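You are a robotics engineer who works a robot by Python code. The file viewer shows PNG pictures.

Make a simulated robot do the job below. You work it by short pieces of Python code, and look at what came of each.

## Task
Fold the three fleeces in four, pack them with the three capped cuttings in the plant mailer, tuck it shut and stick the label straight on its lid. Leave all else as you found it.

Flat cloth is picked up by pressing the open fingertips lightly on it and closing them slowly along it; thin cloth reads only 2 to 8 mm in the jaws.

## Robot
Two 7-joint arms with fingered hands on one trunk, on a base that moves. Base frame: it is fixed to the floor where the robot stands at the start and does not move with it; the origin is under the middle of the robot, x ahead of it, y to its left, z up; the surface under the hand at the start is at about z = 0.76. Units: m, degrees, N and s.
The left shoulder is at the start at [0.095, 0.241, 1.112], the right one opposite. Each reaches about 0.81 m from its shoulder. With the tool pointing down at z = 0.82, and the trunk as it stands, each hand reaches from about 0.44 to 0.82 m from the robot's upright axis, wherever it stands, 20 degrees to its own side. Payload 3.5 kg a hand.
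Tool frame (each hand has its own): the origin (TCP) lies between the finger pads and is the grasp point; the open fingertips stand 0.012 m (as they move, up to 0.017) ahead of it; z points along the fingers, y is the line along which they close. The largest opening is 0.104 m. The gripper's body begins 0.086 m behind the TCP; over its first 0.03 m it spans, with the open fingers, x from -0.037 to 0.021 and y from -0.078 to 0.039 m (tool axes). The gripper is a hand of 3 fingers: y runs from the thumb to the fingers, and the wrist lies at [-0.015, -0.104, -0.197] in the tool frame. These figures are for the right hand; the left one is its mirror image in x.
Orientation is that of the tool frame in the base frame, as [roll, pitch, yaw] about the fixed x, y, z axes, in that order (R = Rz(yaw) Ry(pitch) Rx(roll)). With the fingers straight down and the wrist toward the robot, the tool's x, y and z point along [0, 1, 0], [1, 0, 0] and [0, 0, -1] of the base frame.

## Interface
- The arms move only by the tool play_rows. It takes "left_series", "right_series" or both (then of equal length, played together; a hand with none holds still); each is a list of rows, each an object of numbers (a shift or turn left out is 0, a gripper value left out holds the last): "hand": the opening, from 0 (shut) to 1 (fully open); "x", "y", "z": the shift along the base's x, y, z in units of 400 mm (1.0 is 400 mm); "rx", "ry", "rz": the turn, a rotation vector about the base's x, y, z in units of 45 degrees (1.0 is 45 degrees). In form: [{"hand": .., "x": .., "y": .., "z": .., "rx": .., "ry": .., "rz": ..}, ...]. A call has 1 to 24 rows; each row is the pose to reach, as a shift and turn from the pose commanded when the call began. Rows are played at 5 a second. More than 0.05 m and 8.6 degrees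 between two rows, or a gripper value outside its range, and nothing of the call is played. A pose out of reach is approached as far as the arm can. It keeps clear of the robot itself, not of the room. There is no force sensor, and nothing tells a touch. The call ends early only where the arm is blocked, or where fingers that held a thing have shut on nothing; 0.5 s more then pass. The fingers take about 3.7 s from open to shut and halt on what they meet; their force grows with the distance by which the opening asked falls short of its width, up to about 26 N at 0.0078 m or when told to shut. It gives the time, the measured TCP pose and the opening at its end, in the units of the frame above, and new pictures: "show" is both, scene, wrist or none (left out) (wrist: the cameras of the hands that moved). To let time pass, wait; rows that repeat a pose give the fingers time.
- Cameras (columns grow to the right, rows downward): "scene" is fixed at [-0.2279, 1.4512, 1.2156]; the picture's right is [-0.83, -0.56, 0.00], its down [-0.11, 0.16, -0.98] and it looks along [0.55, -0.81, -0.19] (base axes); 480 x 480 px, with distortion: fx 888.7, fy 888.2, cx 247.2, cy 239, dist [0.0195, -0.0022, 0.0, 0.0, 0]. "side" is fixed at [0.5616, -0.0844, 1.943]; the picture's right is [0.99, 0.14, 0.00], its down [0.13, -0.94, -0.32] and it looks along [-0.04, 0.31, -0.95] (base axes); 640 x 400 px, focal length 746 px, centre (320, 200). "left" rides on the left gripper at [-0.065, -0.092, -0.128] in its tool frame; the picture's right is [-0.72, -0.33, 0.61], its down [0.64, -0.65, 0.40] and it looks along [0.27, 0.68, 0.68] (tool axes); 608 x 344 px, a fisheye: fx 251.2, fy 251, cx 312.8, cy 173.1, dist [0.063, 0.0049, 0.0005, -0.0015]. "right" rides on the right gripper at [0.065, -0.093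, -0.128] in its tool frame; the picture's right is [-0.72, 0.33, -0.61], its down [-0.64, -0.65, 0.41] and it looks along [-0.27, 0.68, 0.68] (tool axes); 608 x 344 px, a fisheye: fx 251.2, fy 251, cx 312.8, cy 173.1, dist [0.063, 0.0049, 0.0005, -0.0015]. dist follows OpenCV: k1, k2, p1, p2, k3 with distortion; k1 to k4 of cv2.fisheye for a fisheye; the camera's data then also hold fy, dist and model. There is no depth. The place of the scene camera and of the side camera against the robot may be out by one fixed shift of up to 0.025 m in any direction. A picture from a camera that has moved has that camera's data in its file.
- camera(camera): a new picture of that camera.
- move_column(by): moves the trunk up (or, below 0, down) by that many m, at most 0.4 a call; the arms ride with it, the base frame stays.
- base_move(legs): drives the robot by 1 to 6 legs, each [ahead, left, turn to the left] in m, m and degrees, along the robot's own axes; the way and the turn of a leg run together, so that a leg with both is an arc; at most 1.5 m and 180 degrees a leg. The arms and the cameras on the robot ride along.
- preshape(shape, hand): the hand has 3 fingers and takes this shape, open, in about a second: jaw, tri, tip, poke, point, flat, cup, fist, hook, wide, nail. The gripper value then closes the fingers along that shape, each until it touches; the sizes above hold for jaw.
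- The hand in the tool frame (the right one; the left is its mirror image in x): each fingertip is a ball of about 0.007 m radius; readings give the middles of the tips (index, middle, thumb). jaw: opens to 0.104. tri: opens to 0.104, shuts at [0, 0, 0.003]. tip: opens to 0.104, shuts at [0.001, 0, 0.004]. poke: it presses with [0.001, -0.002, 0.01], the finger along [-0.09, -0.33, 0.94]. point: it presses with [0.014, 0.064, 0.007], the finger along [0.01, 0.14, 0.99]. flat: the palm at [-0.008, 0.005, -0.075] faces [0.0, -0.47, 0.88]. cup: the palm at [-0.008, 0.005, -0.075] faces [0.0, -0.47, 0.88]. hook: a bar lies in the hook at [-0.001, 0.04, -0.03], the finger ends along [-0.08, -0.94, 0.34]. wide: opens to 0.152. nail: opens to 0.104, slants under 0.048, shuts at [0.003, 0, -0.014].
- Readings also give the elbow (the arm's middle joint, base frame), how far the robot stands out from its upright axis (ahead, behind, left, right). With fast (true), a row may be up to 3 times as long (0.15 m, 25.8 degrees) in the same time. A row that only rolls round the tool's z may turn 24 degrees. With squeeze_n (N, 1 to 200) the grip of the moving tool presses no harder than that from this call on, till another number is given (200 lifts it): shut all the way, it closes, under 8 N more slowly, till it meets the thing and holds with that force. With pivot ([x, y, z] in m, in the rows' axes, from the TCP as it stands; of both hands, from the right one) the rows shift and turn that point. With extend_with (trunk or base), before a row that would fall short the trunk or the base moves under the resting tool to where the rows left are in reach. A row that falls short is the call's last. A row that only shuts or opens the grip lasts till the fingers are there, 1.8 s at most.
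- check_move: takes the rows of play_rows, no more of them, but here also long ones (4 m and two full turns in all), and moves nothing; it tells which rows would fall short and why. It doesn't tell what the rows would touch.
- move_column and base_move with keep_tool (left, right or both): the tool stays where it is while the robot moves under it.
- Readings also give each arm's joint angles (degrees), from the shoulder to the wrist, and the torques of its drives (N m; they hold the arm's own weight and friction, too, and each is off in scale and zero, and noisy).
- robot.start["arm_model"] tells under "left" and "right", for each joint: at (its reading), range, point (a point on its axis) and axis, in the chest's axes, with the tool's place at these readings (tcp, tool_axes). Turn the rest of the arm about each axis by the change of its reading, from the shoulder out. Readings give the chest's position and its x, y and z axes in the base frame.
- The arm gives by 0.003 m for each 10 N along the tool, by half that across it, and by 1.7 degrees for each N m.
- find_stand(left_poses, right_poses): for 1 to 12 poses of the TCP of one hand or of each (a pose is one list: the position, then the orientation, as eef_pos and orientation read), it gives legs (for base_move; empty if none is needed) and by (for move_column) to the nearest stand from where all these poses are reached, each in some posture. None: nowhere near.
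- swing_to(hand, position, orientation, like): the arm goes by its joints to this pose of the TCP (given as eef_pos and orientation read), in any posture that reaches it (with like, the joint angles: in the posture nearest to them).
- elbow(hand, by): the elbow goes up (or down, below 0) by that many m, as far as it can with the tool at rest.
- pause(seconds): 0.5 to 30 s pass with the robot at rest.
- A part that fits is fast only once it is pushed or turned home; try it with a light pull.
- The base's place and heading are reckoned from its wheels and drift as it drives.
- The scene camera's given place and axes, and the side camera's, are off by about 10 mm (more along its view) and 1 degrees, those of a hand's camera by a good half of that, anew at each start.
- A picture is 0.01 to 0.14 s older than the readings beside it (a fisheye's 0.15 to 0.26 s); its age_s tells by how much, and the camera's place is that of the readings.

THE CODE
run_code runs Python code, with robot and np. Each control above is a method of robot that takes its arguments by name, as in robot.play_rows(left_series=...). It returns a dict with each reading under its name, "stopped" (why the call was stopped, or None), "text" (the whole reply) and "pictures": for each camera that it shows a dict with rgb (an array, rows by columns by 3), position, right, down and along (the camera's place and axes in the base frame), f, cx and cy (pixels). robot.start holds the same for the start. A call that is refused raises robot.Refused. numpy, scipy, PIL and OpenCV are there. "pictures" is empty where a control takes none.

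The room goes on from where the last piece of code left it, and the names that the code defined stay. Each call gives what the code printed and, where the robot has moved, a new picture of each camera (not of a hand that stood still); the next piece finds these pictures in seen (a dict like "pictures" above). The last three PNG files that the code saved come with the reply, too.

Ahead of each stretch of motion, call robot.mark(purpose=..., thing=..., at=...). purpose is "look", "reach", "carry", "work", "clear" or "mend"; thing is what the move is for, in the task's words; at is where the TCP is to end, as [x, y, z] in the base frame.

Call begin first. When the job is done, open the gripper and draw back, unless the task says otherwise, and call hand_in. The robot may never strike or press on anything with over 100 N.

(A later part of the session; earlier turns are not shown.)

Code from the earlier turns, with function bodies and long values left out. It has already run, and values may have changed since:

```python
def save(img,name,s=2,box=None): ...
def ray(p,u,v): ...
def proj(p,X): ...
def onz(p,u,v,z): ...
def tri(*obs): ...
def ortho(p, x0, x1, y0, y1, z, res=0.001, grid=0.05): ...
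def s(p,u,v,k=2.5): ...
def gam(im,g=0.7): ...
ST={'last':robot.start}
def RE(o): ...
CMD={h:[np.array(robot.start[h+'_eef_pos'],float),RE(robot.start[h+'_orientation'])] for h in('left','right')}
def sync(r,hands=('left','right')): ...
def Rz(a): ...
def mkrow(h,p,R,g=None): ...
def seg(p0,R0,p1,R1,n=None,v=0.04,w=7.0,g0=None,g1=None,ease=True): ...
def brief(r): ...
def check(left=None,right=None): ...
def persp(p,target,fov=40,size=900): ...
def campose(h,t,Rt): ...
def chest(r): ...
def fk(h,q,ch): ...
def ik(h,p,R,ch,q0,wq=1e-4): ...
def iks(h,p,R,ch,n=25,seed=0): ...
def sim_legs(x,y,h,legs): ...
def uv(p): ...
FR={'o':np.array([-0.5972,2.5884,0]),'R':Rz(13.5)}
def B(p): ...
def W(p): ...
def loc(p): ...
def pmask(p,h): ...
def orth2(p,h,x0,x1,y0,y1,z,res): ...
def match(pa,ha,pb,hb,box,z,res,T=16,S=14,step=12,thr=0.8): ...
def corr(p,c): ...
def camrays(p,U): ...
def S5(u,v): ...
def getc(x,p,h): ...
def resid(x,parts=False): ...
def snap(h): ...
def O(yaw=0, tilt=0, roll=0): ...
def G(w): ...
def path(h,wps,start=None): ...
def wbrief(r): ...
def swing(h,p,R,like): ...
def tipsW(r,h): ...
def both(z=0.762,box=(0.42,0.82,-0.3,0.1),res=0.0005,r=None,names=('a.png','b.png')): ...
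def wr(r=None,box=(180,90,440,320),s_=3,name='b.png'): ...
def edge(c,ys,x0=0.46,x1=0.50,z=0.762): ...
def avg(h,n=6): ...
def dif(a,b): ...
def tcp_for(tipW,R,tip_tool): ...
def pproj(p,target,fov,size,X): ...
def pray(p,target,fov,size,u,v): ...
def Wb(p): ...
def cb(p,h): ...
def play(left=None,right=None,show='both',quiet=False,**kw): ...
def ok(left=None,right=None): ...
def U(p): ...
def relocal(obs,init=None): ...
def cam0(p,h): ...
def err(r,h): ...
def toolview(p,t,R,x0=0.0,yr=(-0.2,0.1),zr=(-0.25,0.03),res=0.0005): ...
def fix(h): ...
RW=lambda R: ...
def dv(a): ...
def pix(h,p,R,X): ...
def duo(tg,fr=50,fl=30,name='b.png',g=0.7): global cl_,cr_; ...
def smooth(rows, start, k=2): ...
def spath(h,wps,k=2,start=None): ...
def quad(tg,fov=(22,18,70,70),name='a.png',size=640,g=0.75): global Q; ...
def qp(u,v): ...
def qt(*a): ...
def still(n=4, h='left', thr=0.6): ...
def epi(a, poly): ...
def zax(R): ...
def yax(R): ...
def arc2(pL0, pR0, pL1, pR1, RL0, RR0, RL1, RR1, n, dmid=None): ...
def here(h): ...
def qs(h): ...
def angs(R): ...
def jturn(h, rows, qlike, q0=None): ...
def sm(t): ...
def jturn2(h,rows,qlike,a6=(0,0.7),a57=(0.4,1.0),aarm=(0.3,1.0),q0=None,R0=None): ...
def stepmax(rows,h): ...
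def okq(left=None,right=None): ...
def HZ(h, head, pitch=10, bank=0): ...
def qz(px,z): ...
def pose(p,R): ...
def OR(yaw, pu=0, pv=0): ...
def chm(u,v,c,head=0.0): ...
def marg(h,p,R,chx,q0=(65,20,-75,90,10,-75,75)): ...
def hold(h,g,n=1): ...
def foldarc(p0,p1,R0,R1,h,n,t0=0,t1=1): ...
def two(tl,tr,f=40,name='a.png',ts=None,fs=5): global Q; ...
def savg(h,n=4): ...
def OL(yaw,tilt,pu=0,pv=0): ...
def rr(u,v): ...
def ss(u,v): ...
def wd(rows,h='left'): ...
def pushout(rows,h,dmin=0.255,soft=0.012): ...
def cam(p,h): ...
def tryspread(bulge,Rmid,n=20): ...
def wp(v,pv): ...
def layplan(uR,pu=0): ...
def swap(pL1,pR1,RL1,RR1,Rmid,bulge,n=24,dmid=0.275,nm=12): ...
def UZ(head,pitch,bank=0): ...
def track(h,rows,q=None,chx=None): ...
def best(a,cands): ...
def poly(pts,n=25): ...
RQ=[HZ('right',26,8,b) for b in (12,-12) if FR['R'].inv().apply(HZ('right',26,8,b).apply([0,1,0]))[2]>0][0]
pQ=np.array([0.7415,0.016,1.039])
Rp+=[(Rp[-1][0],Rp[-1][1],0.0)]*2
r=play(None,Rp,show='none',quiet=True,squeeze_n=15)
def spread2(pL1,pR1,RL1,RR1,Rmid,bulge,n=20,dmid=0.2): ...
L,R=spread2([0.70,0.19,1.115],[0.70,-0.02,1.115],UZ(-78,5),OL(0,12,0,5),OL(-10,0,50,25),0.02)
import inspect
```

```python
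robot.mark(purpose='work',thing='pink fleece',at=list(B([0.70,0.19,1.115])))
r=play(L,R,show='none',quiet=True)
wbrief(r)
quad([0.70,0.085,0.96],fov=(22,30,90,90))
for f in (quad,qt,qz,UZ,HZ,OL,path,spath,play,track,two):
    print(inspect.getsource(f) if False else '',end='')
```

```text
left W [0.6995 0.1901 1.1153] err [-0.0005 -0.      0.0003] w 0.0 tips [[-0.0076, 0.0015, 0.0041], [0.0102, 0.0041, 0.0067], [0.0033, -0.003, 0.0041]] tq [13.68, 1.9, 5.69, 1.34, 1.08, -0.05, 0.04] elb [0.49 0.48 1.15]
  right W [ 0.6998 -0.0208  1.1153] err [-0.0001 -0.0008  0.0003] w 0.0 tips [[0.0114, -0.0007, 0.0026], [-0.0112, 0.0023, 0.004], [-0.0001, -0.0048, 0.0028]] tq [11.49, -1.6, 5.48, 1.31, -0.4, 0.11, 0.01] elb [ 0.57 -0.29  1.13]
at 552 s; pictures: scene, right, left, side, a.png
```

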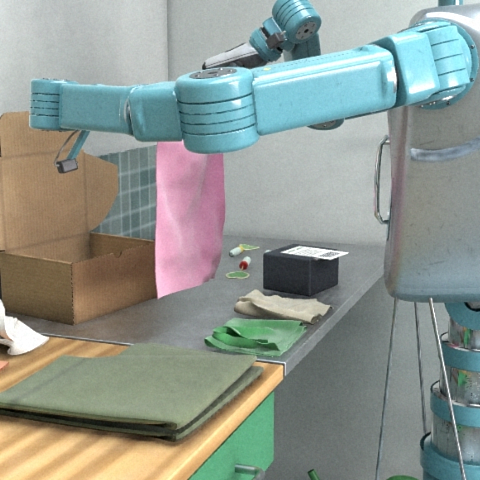

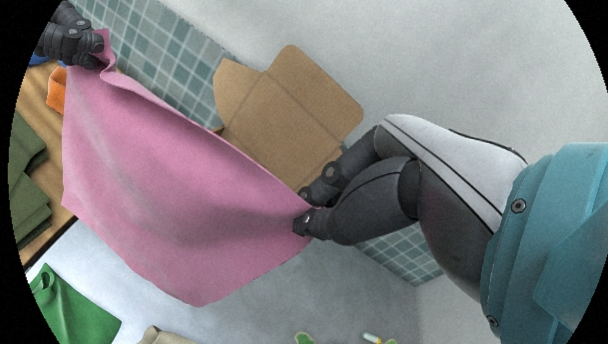

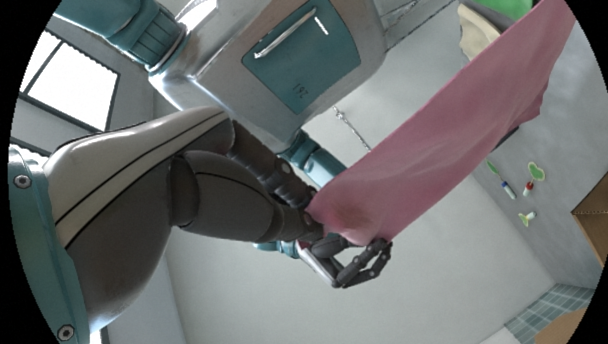

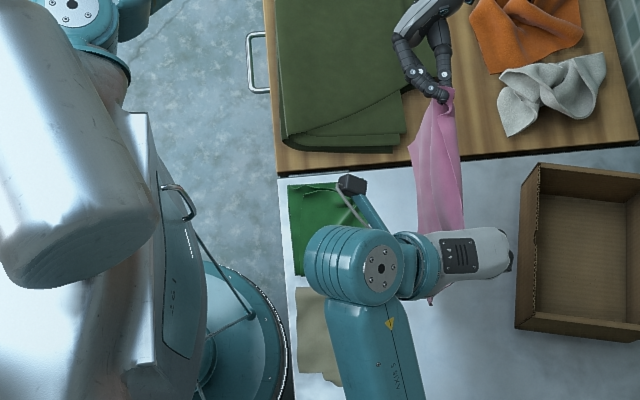

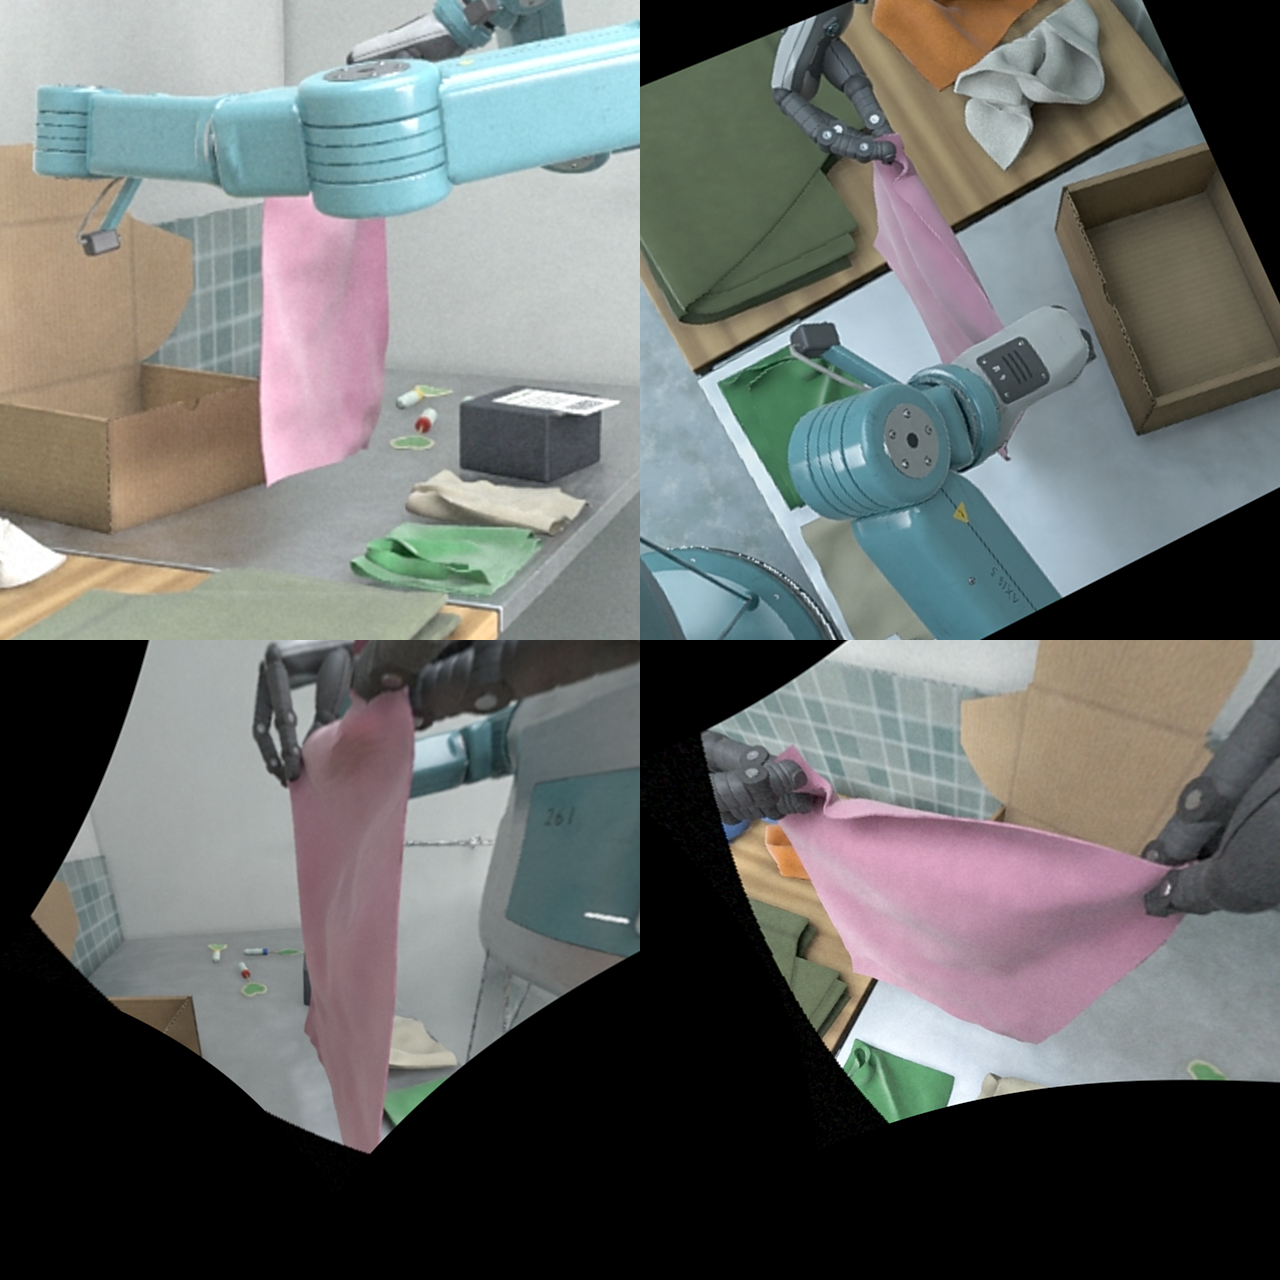

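```python
print(qt((268,485),(853,972),(875,243)))
print(qt((366,448),(1040,1042),(305,1033)))
print(qt((366,448),(1040,1042)))
print(qt((901,133),(792,746)))
print(qs('left'),qs('right'))
print(chest(r))
import dis
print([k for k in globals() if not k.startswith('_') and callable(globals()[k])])
print(UZ(-78,5), OL(0,12,0,5))
```

```text
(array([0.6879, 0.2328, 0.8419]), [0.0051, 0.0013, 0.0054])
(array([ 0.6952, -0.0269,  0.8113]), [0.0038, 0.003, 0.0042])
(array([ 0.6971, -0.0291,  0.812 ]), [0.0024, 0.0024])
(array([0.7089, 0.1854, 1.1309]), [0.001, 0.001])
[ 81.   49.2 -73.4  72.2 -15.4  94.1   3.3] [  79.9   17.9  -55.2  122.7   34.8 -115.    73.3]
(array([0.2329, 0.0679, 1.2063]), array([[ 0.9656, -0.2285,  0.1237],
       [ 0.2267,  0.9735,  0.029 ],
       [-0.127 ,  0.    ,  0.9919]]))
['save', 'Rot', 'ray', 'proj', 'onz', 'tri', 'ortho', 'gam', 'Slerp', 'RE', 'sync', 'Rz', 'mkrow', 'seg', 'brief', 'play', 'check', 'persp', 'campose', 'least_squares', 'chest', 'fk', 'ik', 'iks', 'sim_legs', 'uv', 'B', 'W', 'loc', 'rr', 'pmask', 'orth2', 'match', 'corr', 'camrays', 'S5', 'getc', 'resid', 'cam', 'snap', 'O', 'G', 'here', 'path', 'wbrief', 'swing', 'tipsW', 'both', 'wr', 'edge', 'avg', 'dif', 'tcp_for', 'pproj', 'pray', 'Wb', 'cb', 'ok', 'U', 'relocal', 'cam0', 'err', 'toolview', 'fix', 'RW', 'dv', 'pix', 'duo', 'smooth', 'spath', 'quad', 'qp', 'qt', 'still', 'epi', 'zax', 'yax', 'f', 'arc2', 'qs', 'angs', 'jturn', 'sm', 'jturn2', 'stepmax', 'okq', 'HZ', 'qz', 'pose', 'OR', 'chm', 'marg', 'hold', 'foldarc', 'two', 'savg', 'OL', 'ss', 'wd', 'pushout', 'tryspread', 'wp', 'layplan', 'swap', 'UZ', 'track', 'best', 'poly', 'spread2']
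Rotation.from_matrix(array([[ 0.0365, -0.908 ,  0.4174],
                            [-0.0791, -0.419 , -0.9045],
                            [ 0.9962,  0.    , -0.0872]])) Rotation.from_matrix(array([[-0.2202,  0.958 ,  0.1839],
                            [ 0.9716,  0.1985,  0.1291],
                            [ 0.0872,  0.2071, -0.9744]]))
at 552 s; pictures: none, as the robot has not moved
```

```python
def ax(R):
    M=R.as_matrix(); o=np.array(W([0,0,0]))
    return np.array([np.array(W(M[:,i]))-o for i in range(3)])
print(ax(UZ(-70,25,25)).round(2)); print(ax(UZ(-70,25,-25)).round(2))
print(ax(OL(0,12,0,5)).round(2)); print(ax(OL(0,30,0,0)).round(2))
def hp(h,p,R):
    A=ax(R); s=1 if h=='right' else -1
    pts=dict(cam=[0.065*s,-0.092,-0.128],wr=[-0.015*s,-0.104,-0.197],pipI=[0.02*s,0.05,-0.03],pipM=[-0.025*s,0.05,-0.03],th=[0,-0.05,-0.04])
    return {k:(np.array(p)+np.array(v)@A).round(3).tolist() for k,v in pts.items()}
for b in (25,-25,45,-45):
    print(b,hp('left',[0.715,0.185,0.805],UZ(-70,25,b)))
print(type(L[0]),L[0])
print(track('left',L)[-1] if False else '')
```

```text
[[-0.27 -0.5   0.82]
 [-0.91 -0.14 -0.38]
 [ 0.31 -0.85 -0.42]]
[[ 0.53 -0.22  0.82]
 [-0.79 -0.48  0.38]
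 [ 0.31 -0.85 -0.42]]
[[-0.    1.    0.09]
 [ 0.98 -0.02  0.21]
 [ 0.21  0.09 -0.97]]
[[ 0.    1.    0.  ]
 [ 0.87 -0.    0.5 ]
 [ 0.5  -0.   -0.87]]
25 {'cam': [0.777, 0.34, 0.841], 'wr': [0.745, 0.36, 0.94], 'pipI': [0.665, 0.214, 0.782], 'pipM': [0.653, 0.191, 0.819], 'th': [0.748, 0.226, 0.841]}
-25 {'cam': [0.714, 0.352, 0.77], 'wr': [0.744, 0.399, 0.861], 'pipI': [0.656, 0.191, 0.82], 'pipM': [0.679, 0.181, 0.857], 'th': [0.742, 0.243, 0.803]}
45 {'cam': [0.782, 0.324, 0.876], 'wr': [0.725, 0.341, 0.965], 'pipI': [0.679, 0.223, 0.773], 'pipM': [0.653, 0.199, 0.802], 'th': [0.741, 0.217, 0.854]}
-45 {'cam': [0.677, 0.345, 0.758], 'wr': [0.724, 0.407, 0.831], 'pipI': [0.662, 0.185, 0.837], 'pipM': [0.697, 0.183, 0.866], 'th': [0.731, 0.245, 0.79]}
<class 'tuple'> (array([0.6646, 0.2336, 1.242 ]), Rotation.from_matrix(array([[ 0.1261, -0.9566,  0.2628],
                            [-0.4116, -0.2915, -0.8635],
                            [ 0.9026,  0.0008, -0.4305]])), None)
at 552 s; pictures: none, as the robot has not moved
```

```python
Lp=path('left',[dict(p=[0.690,0.182,1.115],R=UZ(-78,2,5),n=4)])
Rp=path('right',[dict(p=[0.660,-0.026,1.138],R=OL(-5,10,0,5),n=4)])
print(okq(Lp,Rp))
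robot.mark(purpose='work',thing='pink fleece',at=list(B([0.69,0.182,1.055])))
r=play(Lp,Rp,show='none',quiet=True)
r=robot.move_column(by=-0.055); sync(r); ST['last']=r
print(r['stopped']); wbrief(r); print(chest(r)[0])
quad([0.68,0.085,0.90],fov=(22,30,90,90))
```

```text
(True, '')
None
  left W [0.6887 0.1819 1.0617] err [0. 0. 0.] w 0.0 tips [[-0.0076, 0.0015, 0.0041], [0.0105, 0.0048, 0.0064], [0.0033, -0.003, 0.0041]] tq [12.34, 2.85, 4.89, 1.74, 0.92, -0.15, -0.03] elb [0.49 0.48 1.04]
  right W [ 0.6596 -0.0261  1.0845] err [0. 0. 0.] w 0.0 tips [[0.0114, -0.0007, 0.0026], [-0.0112, 0.0023, 0.004], [-0.0001, -0.0048, 0.0028]] tq [10.41, 0.36, 4.8, -0.72, -0.59, -0.11, 0.04] elb [ 0.59 -0.31  1.18]
[0.249  0.0717 1.1524]
at 557 s; pictures: scene, right, left, side, a.png
```

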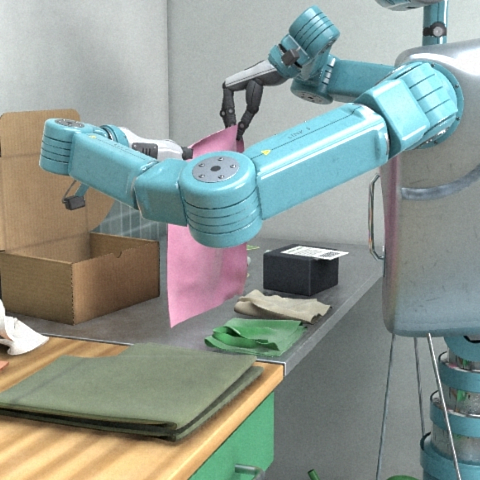

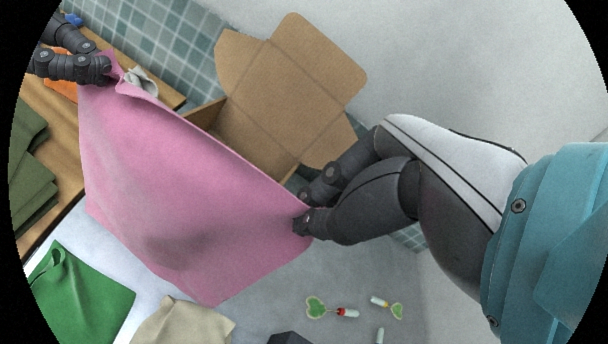

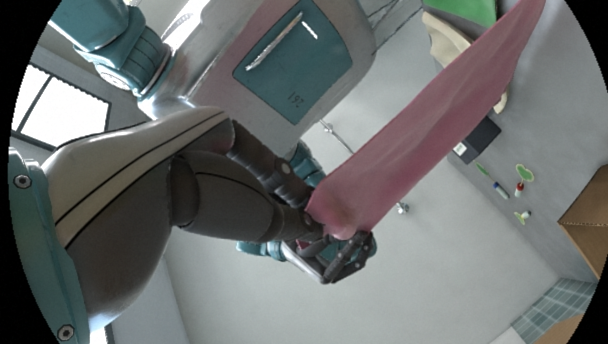

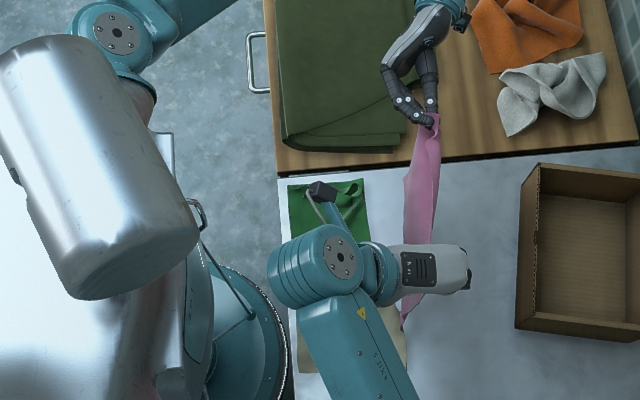

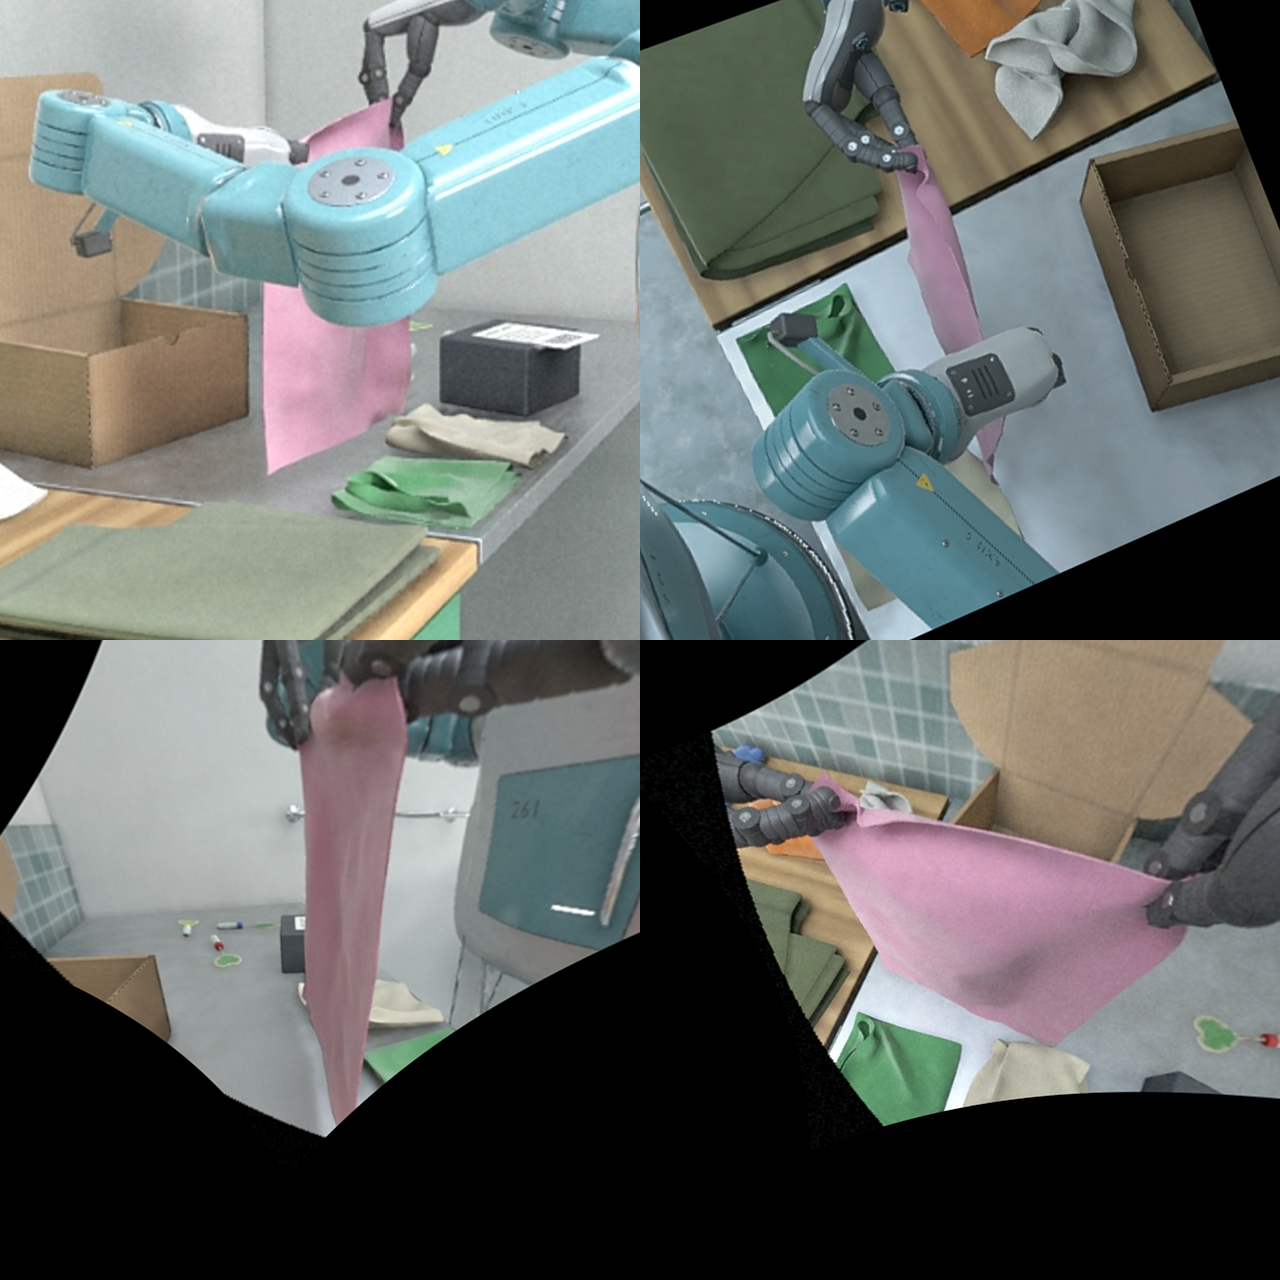

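```python
print(qt((270,473),(884,968),(908,258)))
print(qz((1057,1045),0.775),qz((1057,1045),0.785))
Lw=[dict(p=[0.712,0.181,1.038],R=UZ(-76,3,8)),dict(p=[0.750,0.181,1.012],R=UZ(-72,5,14)),dict(p=[0.80,0.181,0.965],R=UZ(-68,8,20)),dict(p=[0.838,0.181,0.915],R=UZ(-64,12,26))]
Rw=[dict(p=[0.683,-0.027,1.060],R=OL(-5,12,0,5)),dict(p=[0.721,-0.027,1.034],R=OL(-5,15,0,5)),dict(p=[0.771,-0.027,0.985],R=OL(-5,19,0,4)),dict(p=[0.809,-0.027,0.932],R=OL(-5,22,0,3))]
for w,n in zip(Lw,(3,3,4,5)): w['n']=n
for w,n in zip(Rw,(3,3,4,5)): w['n']=n
Lp=spath('left',Lw); Rp=spath('right',Rw)
print(len(Lp),len(Rp),okq(Lp,Rp),stepmax(Lp,'left'),stepmax(Rp,'right'))
print(np.round(wd(Lp,'left'),3))
print([np.round(W(x[0]),3).tolist() for x in Lp])
```

```text
(array([0.6824, 0.2005, 0.7859]), [0.0044, 0.0028, 0.0018])
[ 0.6569 -0.0587  0.775 ] [ 0.6542 -0.0564  0.785 ]
15 15 (True, '') (2.3, np.float64(0.017)) (1.0, np.float64(0.017))
[0.478 0.484 0.49  0.496 0.503 0.51  0.518 0.527 0.535 0.543 0.549 0.554
 0.559 0.564 0.569]
[[0.696, 0.182, 1.054], [0.705, 0.181, 1.046], [0.714, 0.181, 1.038], [0.725, 0.181, 1.029], [0.737, 0.181, 1.02], [0.75, 0.181, 1.011], [0.762, 0.181, 1.0], [0.775, 0.181, 0.988], [0.787, 0.181, 0.977], [0.798, 0.181, 0.966], [0.807, 0.181, 0.955], [0.815, 0.181, 0.945], [0.823, 0.181, 0.935], [0.83, 0.181, 0.925], [0.838, 0.181, 0.915]]
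at 557 s; pictures: scene, side
```

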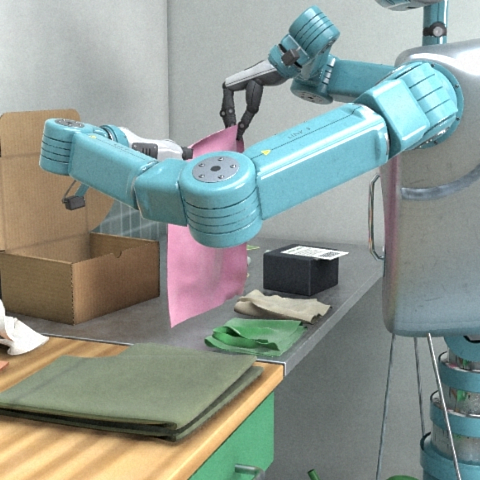

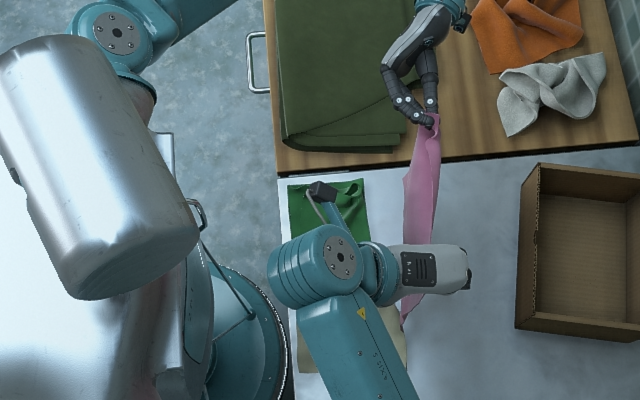

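```python
Lw=[dict(p=[0.697,0.183,1.038],R=UZ(-77,3,8)),dict(p=[0.742,0.183,1.012],R=UZ(-72,5,14)),dict(p=[0.795,0.183,0.965],R=UZ(-68,8,20)),dict(p=[0.836,0.183,0.915],R=UZ(-64,12,26))]
Rw=[dict(p=[0.668,-0.026,1.060],R=OL(-5,12,0,5)),dict(p=[0.713,-0.026,1.034],R=OL(-5,15,0,5)),dict(p=[0.766,-0.026,0.985],R=OL(-5,19,0,4)),dict(p=[0.807,-0.026,0.935],R=OL(-5,22,0,3))]
for w,n in zip(Lw,(3,4,4,4)): w['n']=n
for w,n in zip(Rw,(3,4,4,4)): w['n']=n
Lp=spath('left',Lw); Rp=spath('right',Rw)
print(okq(Lp,Rp))
robot.mark(purpose='work',thing='pink fleece',at=list(B([0.836,0.183,0.915])))
r=play(Lp,Rp,show='none',quiet=True); wbrief(r)
quad([0.74,0.075,0.82],fov=(20,26,90,90))
```

```text
(True, '')
  left W [0.837  0.1823 0.9139] err [ 0.0011 -0.0004 -0.0011] w 0.0 tips [[-0.0076, 0.0015, 0.0041], [0.01, 0.0051, 0.0073], [0.0043, -0.0018, 0.0026]] tq [16.71, 3.01, 3.3, 2.45, 0.47, -0.14, 0.1] elb [0.56 0.38 1.05]
  right W [ 0.8075 -0.0253  0.9336] err [ 0.0004  0.0008 -0.0014] w 0.0 tips [[0.0114, -0.0007, 0.0026], [-0.0112, 0.0023, 0.004], [-0.0001, -0.0048, 0.0028]] tq [12.41, 1.03, 5.89, 0.69, -0.66, -0.59, 0.05] elb [ 0.59 -0.3   1.12]
at 561 s; pictures: scene, right, left, side, a.png
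```

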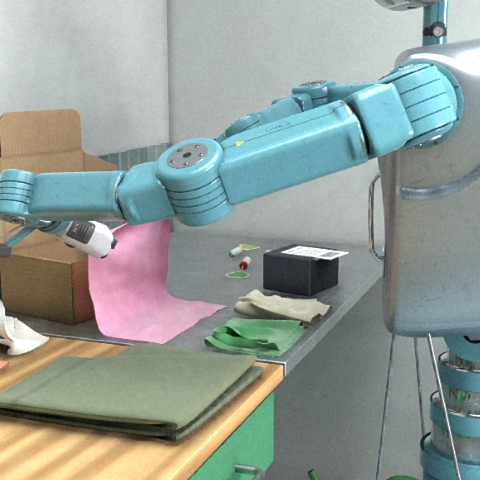

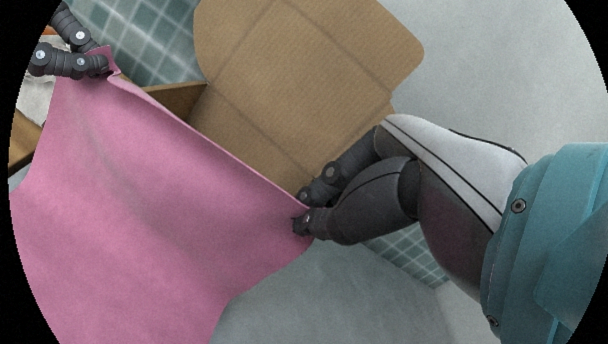

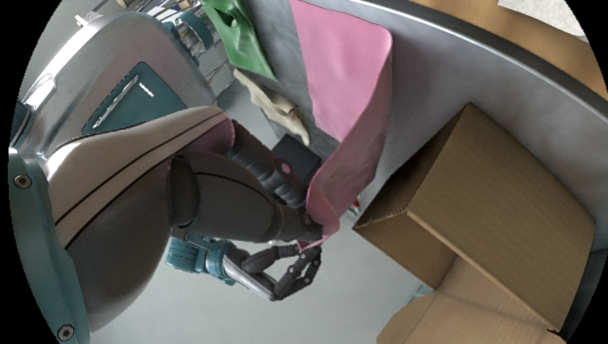

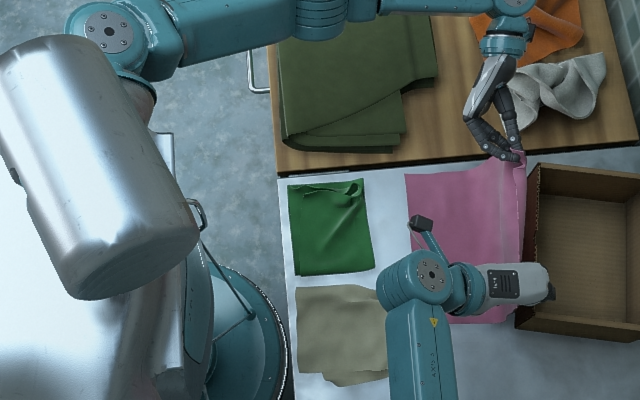

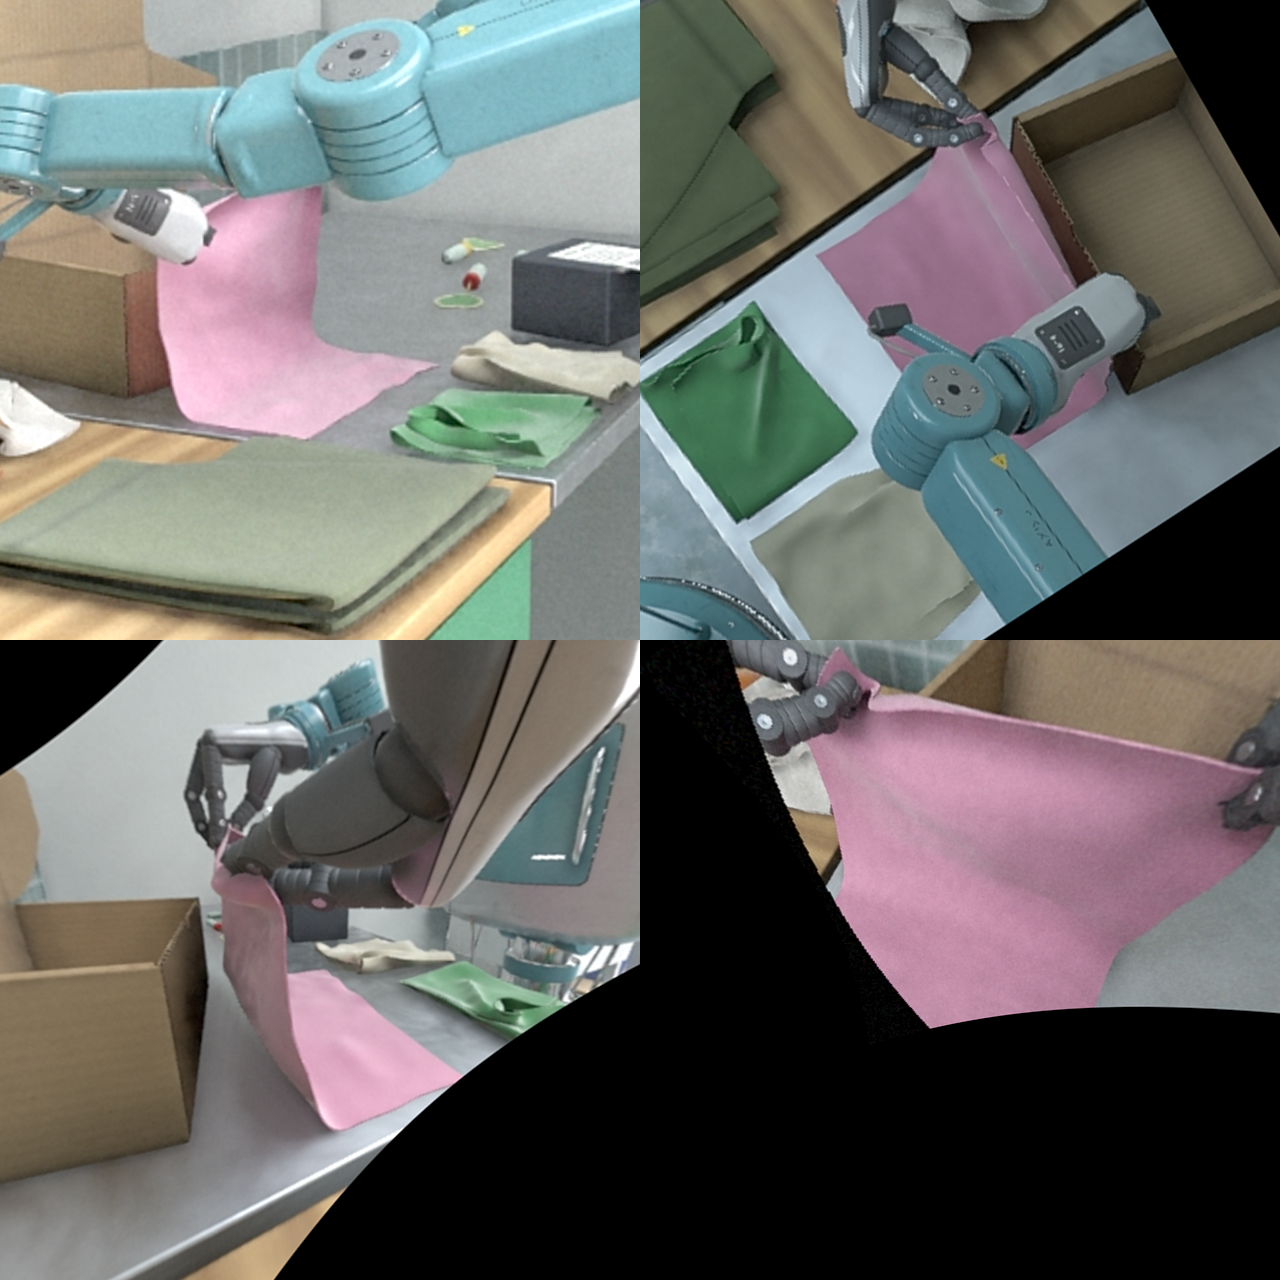

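```python
print(qz((817,256),0.763),qt((307,439),(817,256)))
print(qt((436,365),(327,971)),qz((327,971),0.764),qz((436,365),0.764))
print(qt((977,113),(838,646)))
print(qz((878,345),0.763))
```

```text
[0.6871 0.2167 0.763 ] (array([0.6861, 0.2169, 0.7609]), [0.0014, 0.0014])
(array([ 0.6717, -0.0294,  0.7603]), [0.0003, 0.0003]) [ 0.6769 -0.0203  0.764 ] [ 0.6672 -0.0179  0.764 ]
(array([0.836 , 0.1736, 0.9333]), [0.0009, 0.0009])
[0.6799 0.1154 0.763 ]
at 561 s; pictures: none, as the robot has not moved
```

```python
Lw=[dict(p=[0.812,0.186,0.880],R=UZ(-67,12,31),n=4),dict(p=[0.772,0.190,0.838],R=UZ(-70,13,37),n=4),dict(p=[0.742,0.192,0.813],R=UZ(-72,13,42),n=4)]
Rw=[dict(p=[0.783,-0.022,0.893],R=OL(-5,26,0,3),n=4),dict(p=[0.738,-0.018,0.836],R=OL(-4,31,0,2),n=4),dict(p=[0.703,-0.015,0.787],R=OL(-4,35,0,0),n=4)]
Lp=spath('left',Lw); Rp=spath('right',Rw)
print(okq(Lp,Rp),np.round(wd(Lp,'left'),3))
print(hp('left',Lw[-1]['p'],Lw[-1]['R']),hp('right',Rw[-1]['p'],Rw[-1]['R']))
t=track('right',Rp); print(t[-1])
t=track('left',Lp); print(t[-1])
```

```text
(True, '') [0.564 0.562 0.559 0.556 0.551 0.545 0.54  0.534 0.529 0.524 0.519 0.515]
{'cam': [0.811, 0.342, 0.855], 'wr': [0.752, 0.378, 0.936], 'pipI': [0.707, 0.223, 0.773], 'pipM': [0.681, 0.206, 0.805], 'th': [0.768, 0.233, 0.855]} {'cam': [0.559, 0.06, 0.839], 'wr': [0.504, -0.016, 0.889], 'pipI': [0.728, 0.003, 0.84], 'pipM': [0.725, -0.042, 0.84], 'th': [0.639, -0.011, 0.791]}
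(array([  75.6678,   13.1176, -120.3493,  108.5408,  -10.2412, -103.8876,
        119.8122]), np.float64(5.835357845334875e-07), array([ 0.5683, -0.2592,  1.0117]), array([ 0.5038, -0.0162,  0.8887]))
(array([ 58.3601,  41.1367, -58.1601,  67.338 , -62.5872,  80.6543,
       -33.6783]), np.float64(6.210243366956813e-07), array([0.4879, 0.4455, 0.9982]), array([0.7525, 0.3784, 0.9364]))
at 561 s; pictures: scene, side
```

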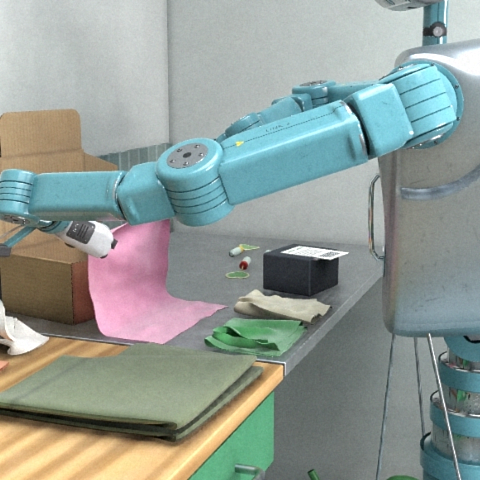

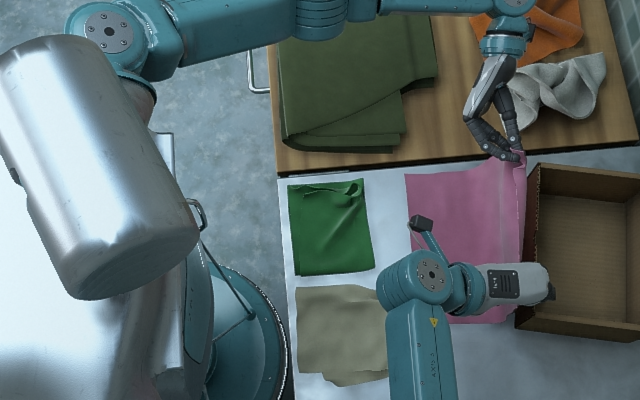

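```python
Lw[-1]['p']=[0.742,0.192,0.816]
Rw[-1]['p']=[0.703,-0.015,0.789]; Rw[-1]['R']=OL(-4,32,0,0); Rw[-2]['R']=OL(-4,29,0,2)
Lp=spath('left',Lw); Rp=spath('right',Rw)
robot.mark(purpose='work',thing='pink fleece',at=list(B([0.742,0.192,0.816])))
r=play(Lp,Rp,show='none',quiet=True); wbrief(r)
quad([0.74,0.10,0.78],fov=(16,18,90,90))
```

```text
left W [0.7425 0.1916 0.8145] err [ 0.0005 -0.0003 -0.0015] w 0.0 tips [[-0.0076, 0.0015, 0.0041], [0.0105, 0.0061, 0.0073], [0.0043, -0.0018, 0.0026]] tq [14.07, 4.31, 5.12, 1.42, 0.44, -0.04, 0.02] elb [0.49 0.45 1.  ]
  right W [ 0.7029 -0.0146  0.7878] err [-0.0002  0.0004 -0.0012] w 0.0 tips [[0.0114, -0.0007, 0.0026], [-0.0112, 0.0023, 0.004], [-0.001, -0.0044, 0.0029]] tq [9.53, -0.28, 4.2, 1.9, -0.08, -0.96, -0.11] elb [ 0.57 -0.26  1.02]
at 564 s; pictures: scene, right, left, side, a.png
```

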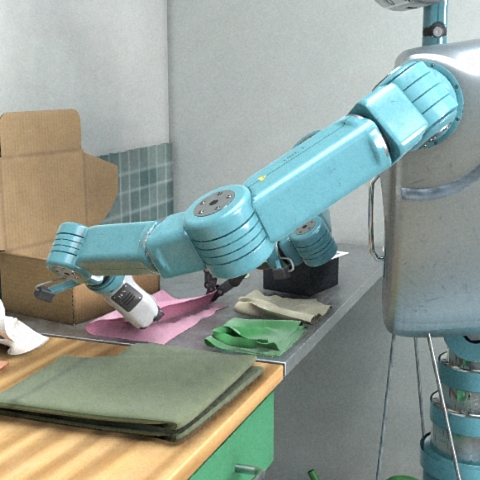

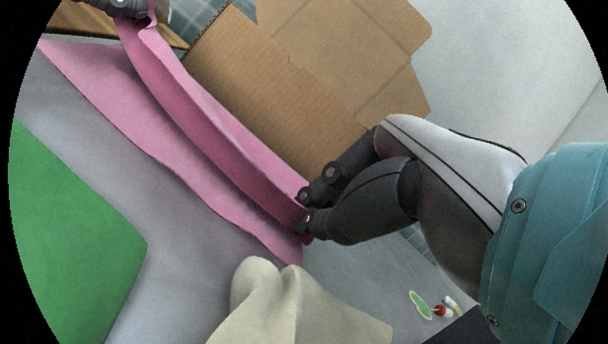

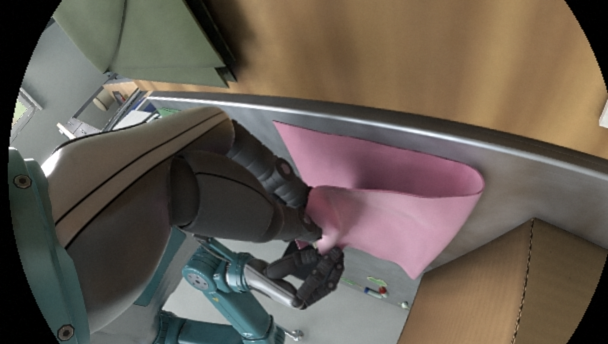

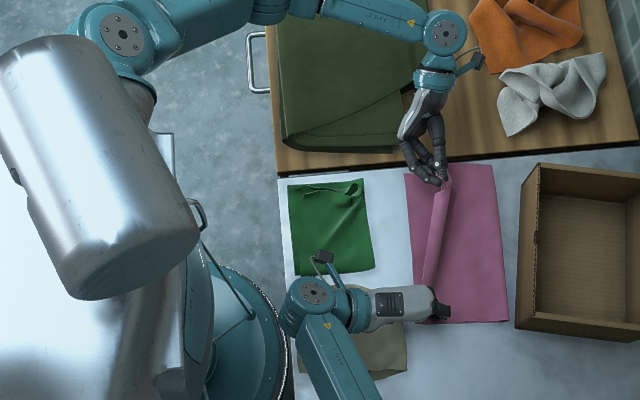

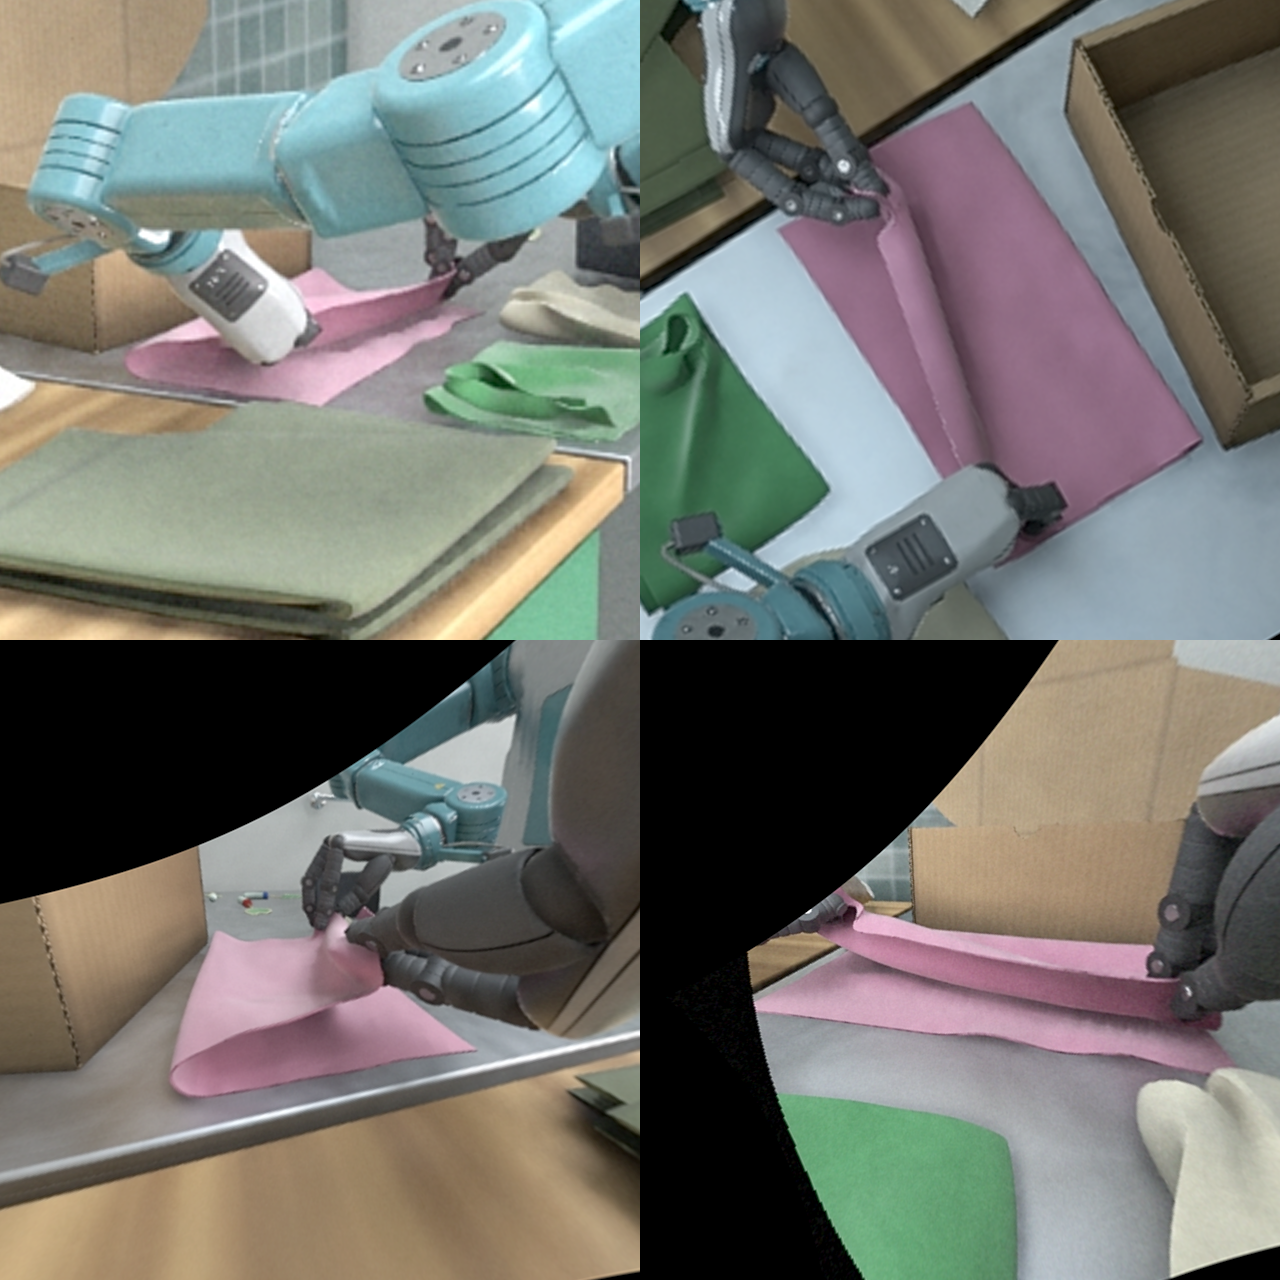

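```python
print(qt((972,102),(172,1080)),qt((1201,441),(215,934)),qt((316,269),(1201,441)))
print(qz((779,230),0.763),qz((476,1051),0.763),qz((752,1011),0.763))
print(qz((1233,1068),0.763))
print(qt((366,908),(462,262)))
```

```text
(array([0.8353, 0.2152, 0.7718]), [0.0028, 0.0028]) (array([ 0.8176, -0.0443,  0.7744]), [0.0042, 0.0042]) (array([ 0.8126, -0.0445,  0.7738]), [0.0008, 0.0008])
[0.6864 0.2178 0.763 ] [0.6937 0.2234 0.763 ] [0.6814 0.2061 0.763 ]
[ 0.6766 -0.027   0.763 ]
(array([0.6654, 0.0253, 0.8099]), [0.0017, 0.0017])
at 564 s; pictures: none, as the robot has not moved
```

```python
g=G(0.024)
Lp=path('left',[dict(p=[0.736,0.193,0.817],R=UZ(-72,13,42),n=4,g0=0.0,g1=g),dict(p=[0.716,0.222,0.828],R=UZ(-73,16,42),n=3,g0=g,g1=g),dict(p=[0.705,0.262,0.880],R=UZ(-76,24,44),n=4,g0=g,g1=G(0.04))])
Rp=path('right',[dict(p=[0.701,-0.015,0.790],R=OL(-4,32,0,0),n=4,g0=0.0,g1=g),dict(p=[0.668,-0.019,0.812],R=OL(-4,30,0,0),n=3,g0=g,g1=g),dict(p=[0.665,-0.075,0.885],R=OL(-6,22,0,0),n=4,g0=g,g1=G(0.04))])
print(okq(Lp,Rp),[x[2] for x in Lp])
print(hp('right',[0.668,-0.019,0.812],OL(-4,30,0,0)),hp('right',[0.665,-0.075,0.885],OL(-6,22,0,0)))
print(track('right',Rp)[-1],np.round(wd(Rp,'right'),3))
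```

```text
(True, '') [0.04705598455598456, 0.11583011583011583, 0.1846042471042471, 0.23166023166023167, 0.23166023166023167, 0.23166023166023167, 0.23166023166023167, 0.26303088803088803, 0.3088803088803089, 0.3547297297297297, 0.3861003861003861]
{'cam': [0.529, 0.056, 0.877], 'wr': [0.479, -0.021, 0.931], 'pipI': [0.698, -0.001, 0.863], 'pipM': [0.694, -0.046, 0.863], 'th': [0.605, -0.015, 0.822]} {'cam': [0.539, 0.004, 0.969], 'wr': [0.494, -0.072, 1.029], 'pipI': [0.702, -0.059, 0.932], 'pipM': [0.697, -0.104, 0.932], 'th': [0.604, -0.069, 0.903]}
(array([  86.9476,   28.9738, -107.5734,  136.568 ,   11.0183, -109.0267,
        111.5518]), np.float64(9.454670209142319e-07), array([ 0.5702, -0.337 ,  1.0771]), array([ 0.4937, -0.0722,  1.0287])) [0.38  0.38  0.379 0.379 0.368 0.353 0.343 0.326 0.303 0.282 0.269]
at 564 s; pictures: scene, side
```

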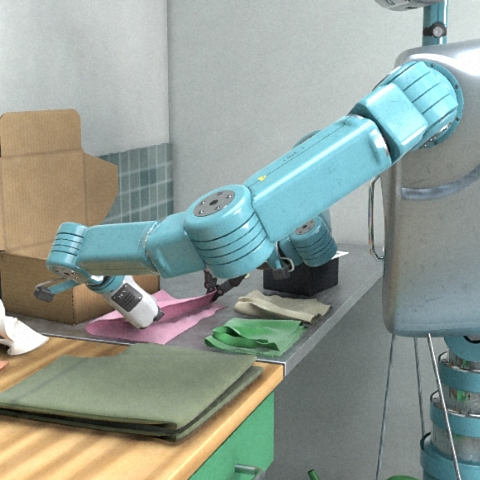

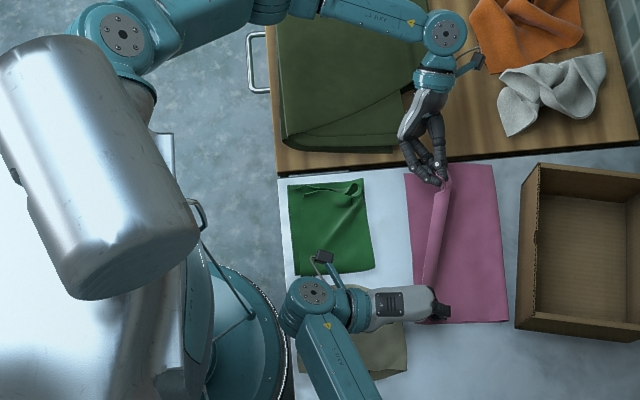

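```python
Rp=path('right',[dict(p=[0.701,-0.015,0.790],R=OL(-4,32,0,0),n=4,g0=0.0,g1=g),dict(p=[0.671,-0.019,0.812],R=OL(-4,30,0,0),n=3,g0=g,g1=g),dict(p=[0.68,-0.072,0.885],R=OL(-6,20,0,0),n=4,g0=g,g1=G(0.04))])
robot.mark(purpose='clear',thing='pink fleece',at=list(B([0.705,0.262,0.88])))
r=play(Lp,Rp,show='none',quiet=True); wbrief(r)
quad([0.75,0.09,0.77],fov=(16,18,80,70))
```

```text
left W [0.7054 0.2626 0.8789] err [ 0.0002  0.0007 -0.0011] w 0.0383 tips [[-0.006, 0.0263, 0.0039], [0.0103, 0.0272, 0.004], [0.0, -0.0282, 0.0031]] tq [11.69, 4.05, 5.42, 2.22, 0.72, -0.03, 0.03] elb [0.46 0.5  1.05]
  right W [ 0.6804 -0.0718  0.8841] err [ 0.0004  0.0002 -0.0009] w 0.0384 tips [[0.0058, 0.0273, 0.0042], [-0.0109, 0.0283, 0.0038], [-0.0004, -0.0284, 0.003]] tq [9.78, -0.76, 5.02, 1.98, -0.63, -0.48, 0.05] elb [ 0.57 -0.34  1.08]
at 567 s; pictures: scene, right, left, side, a.png
```

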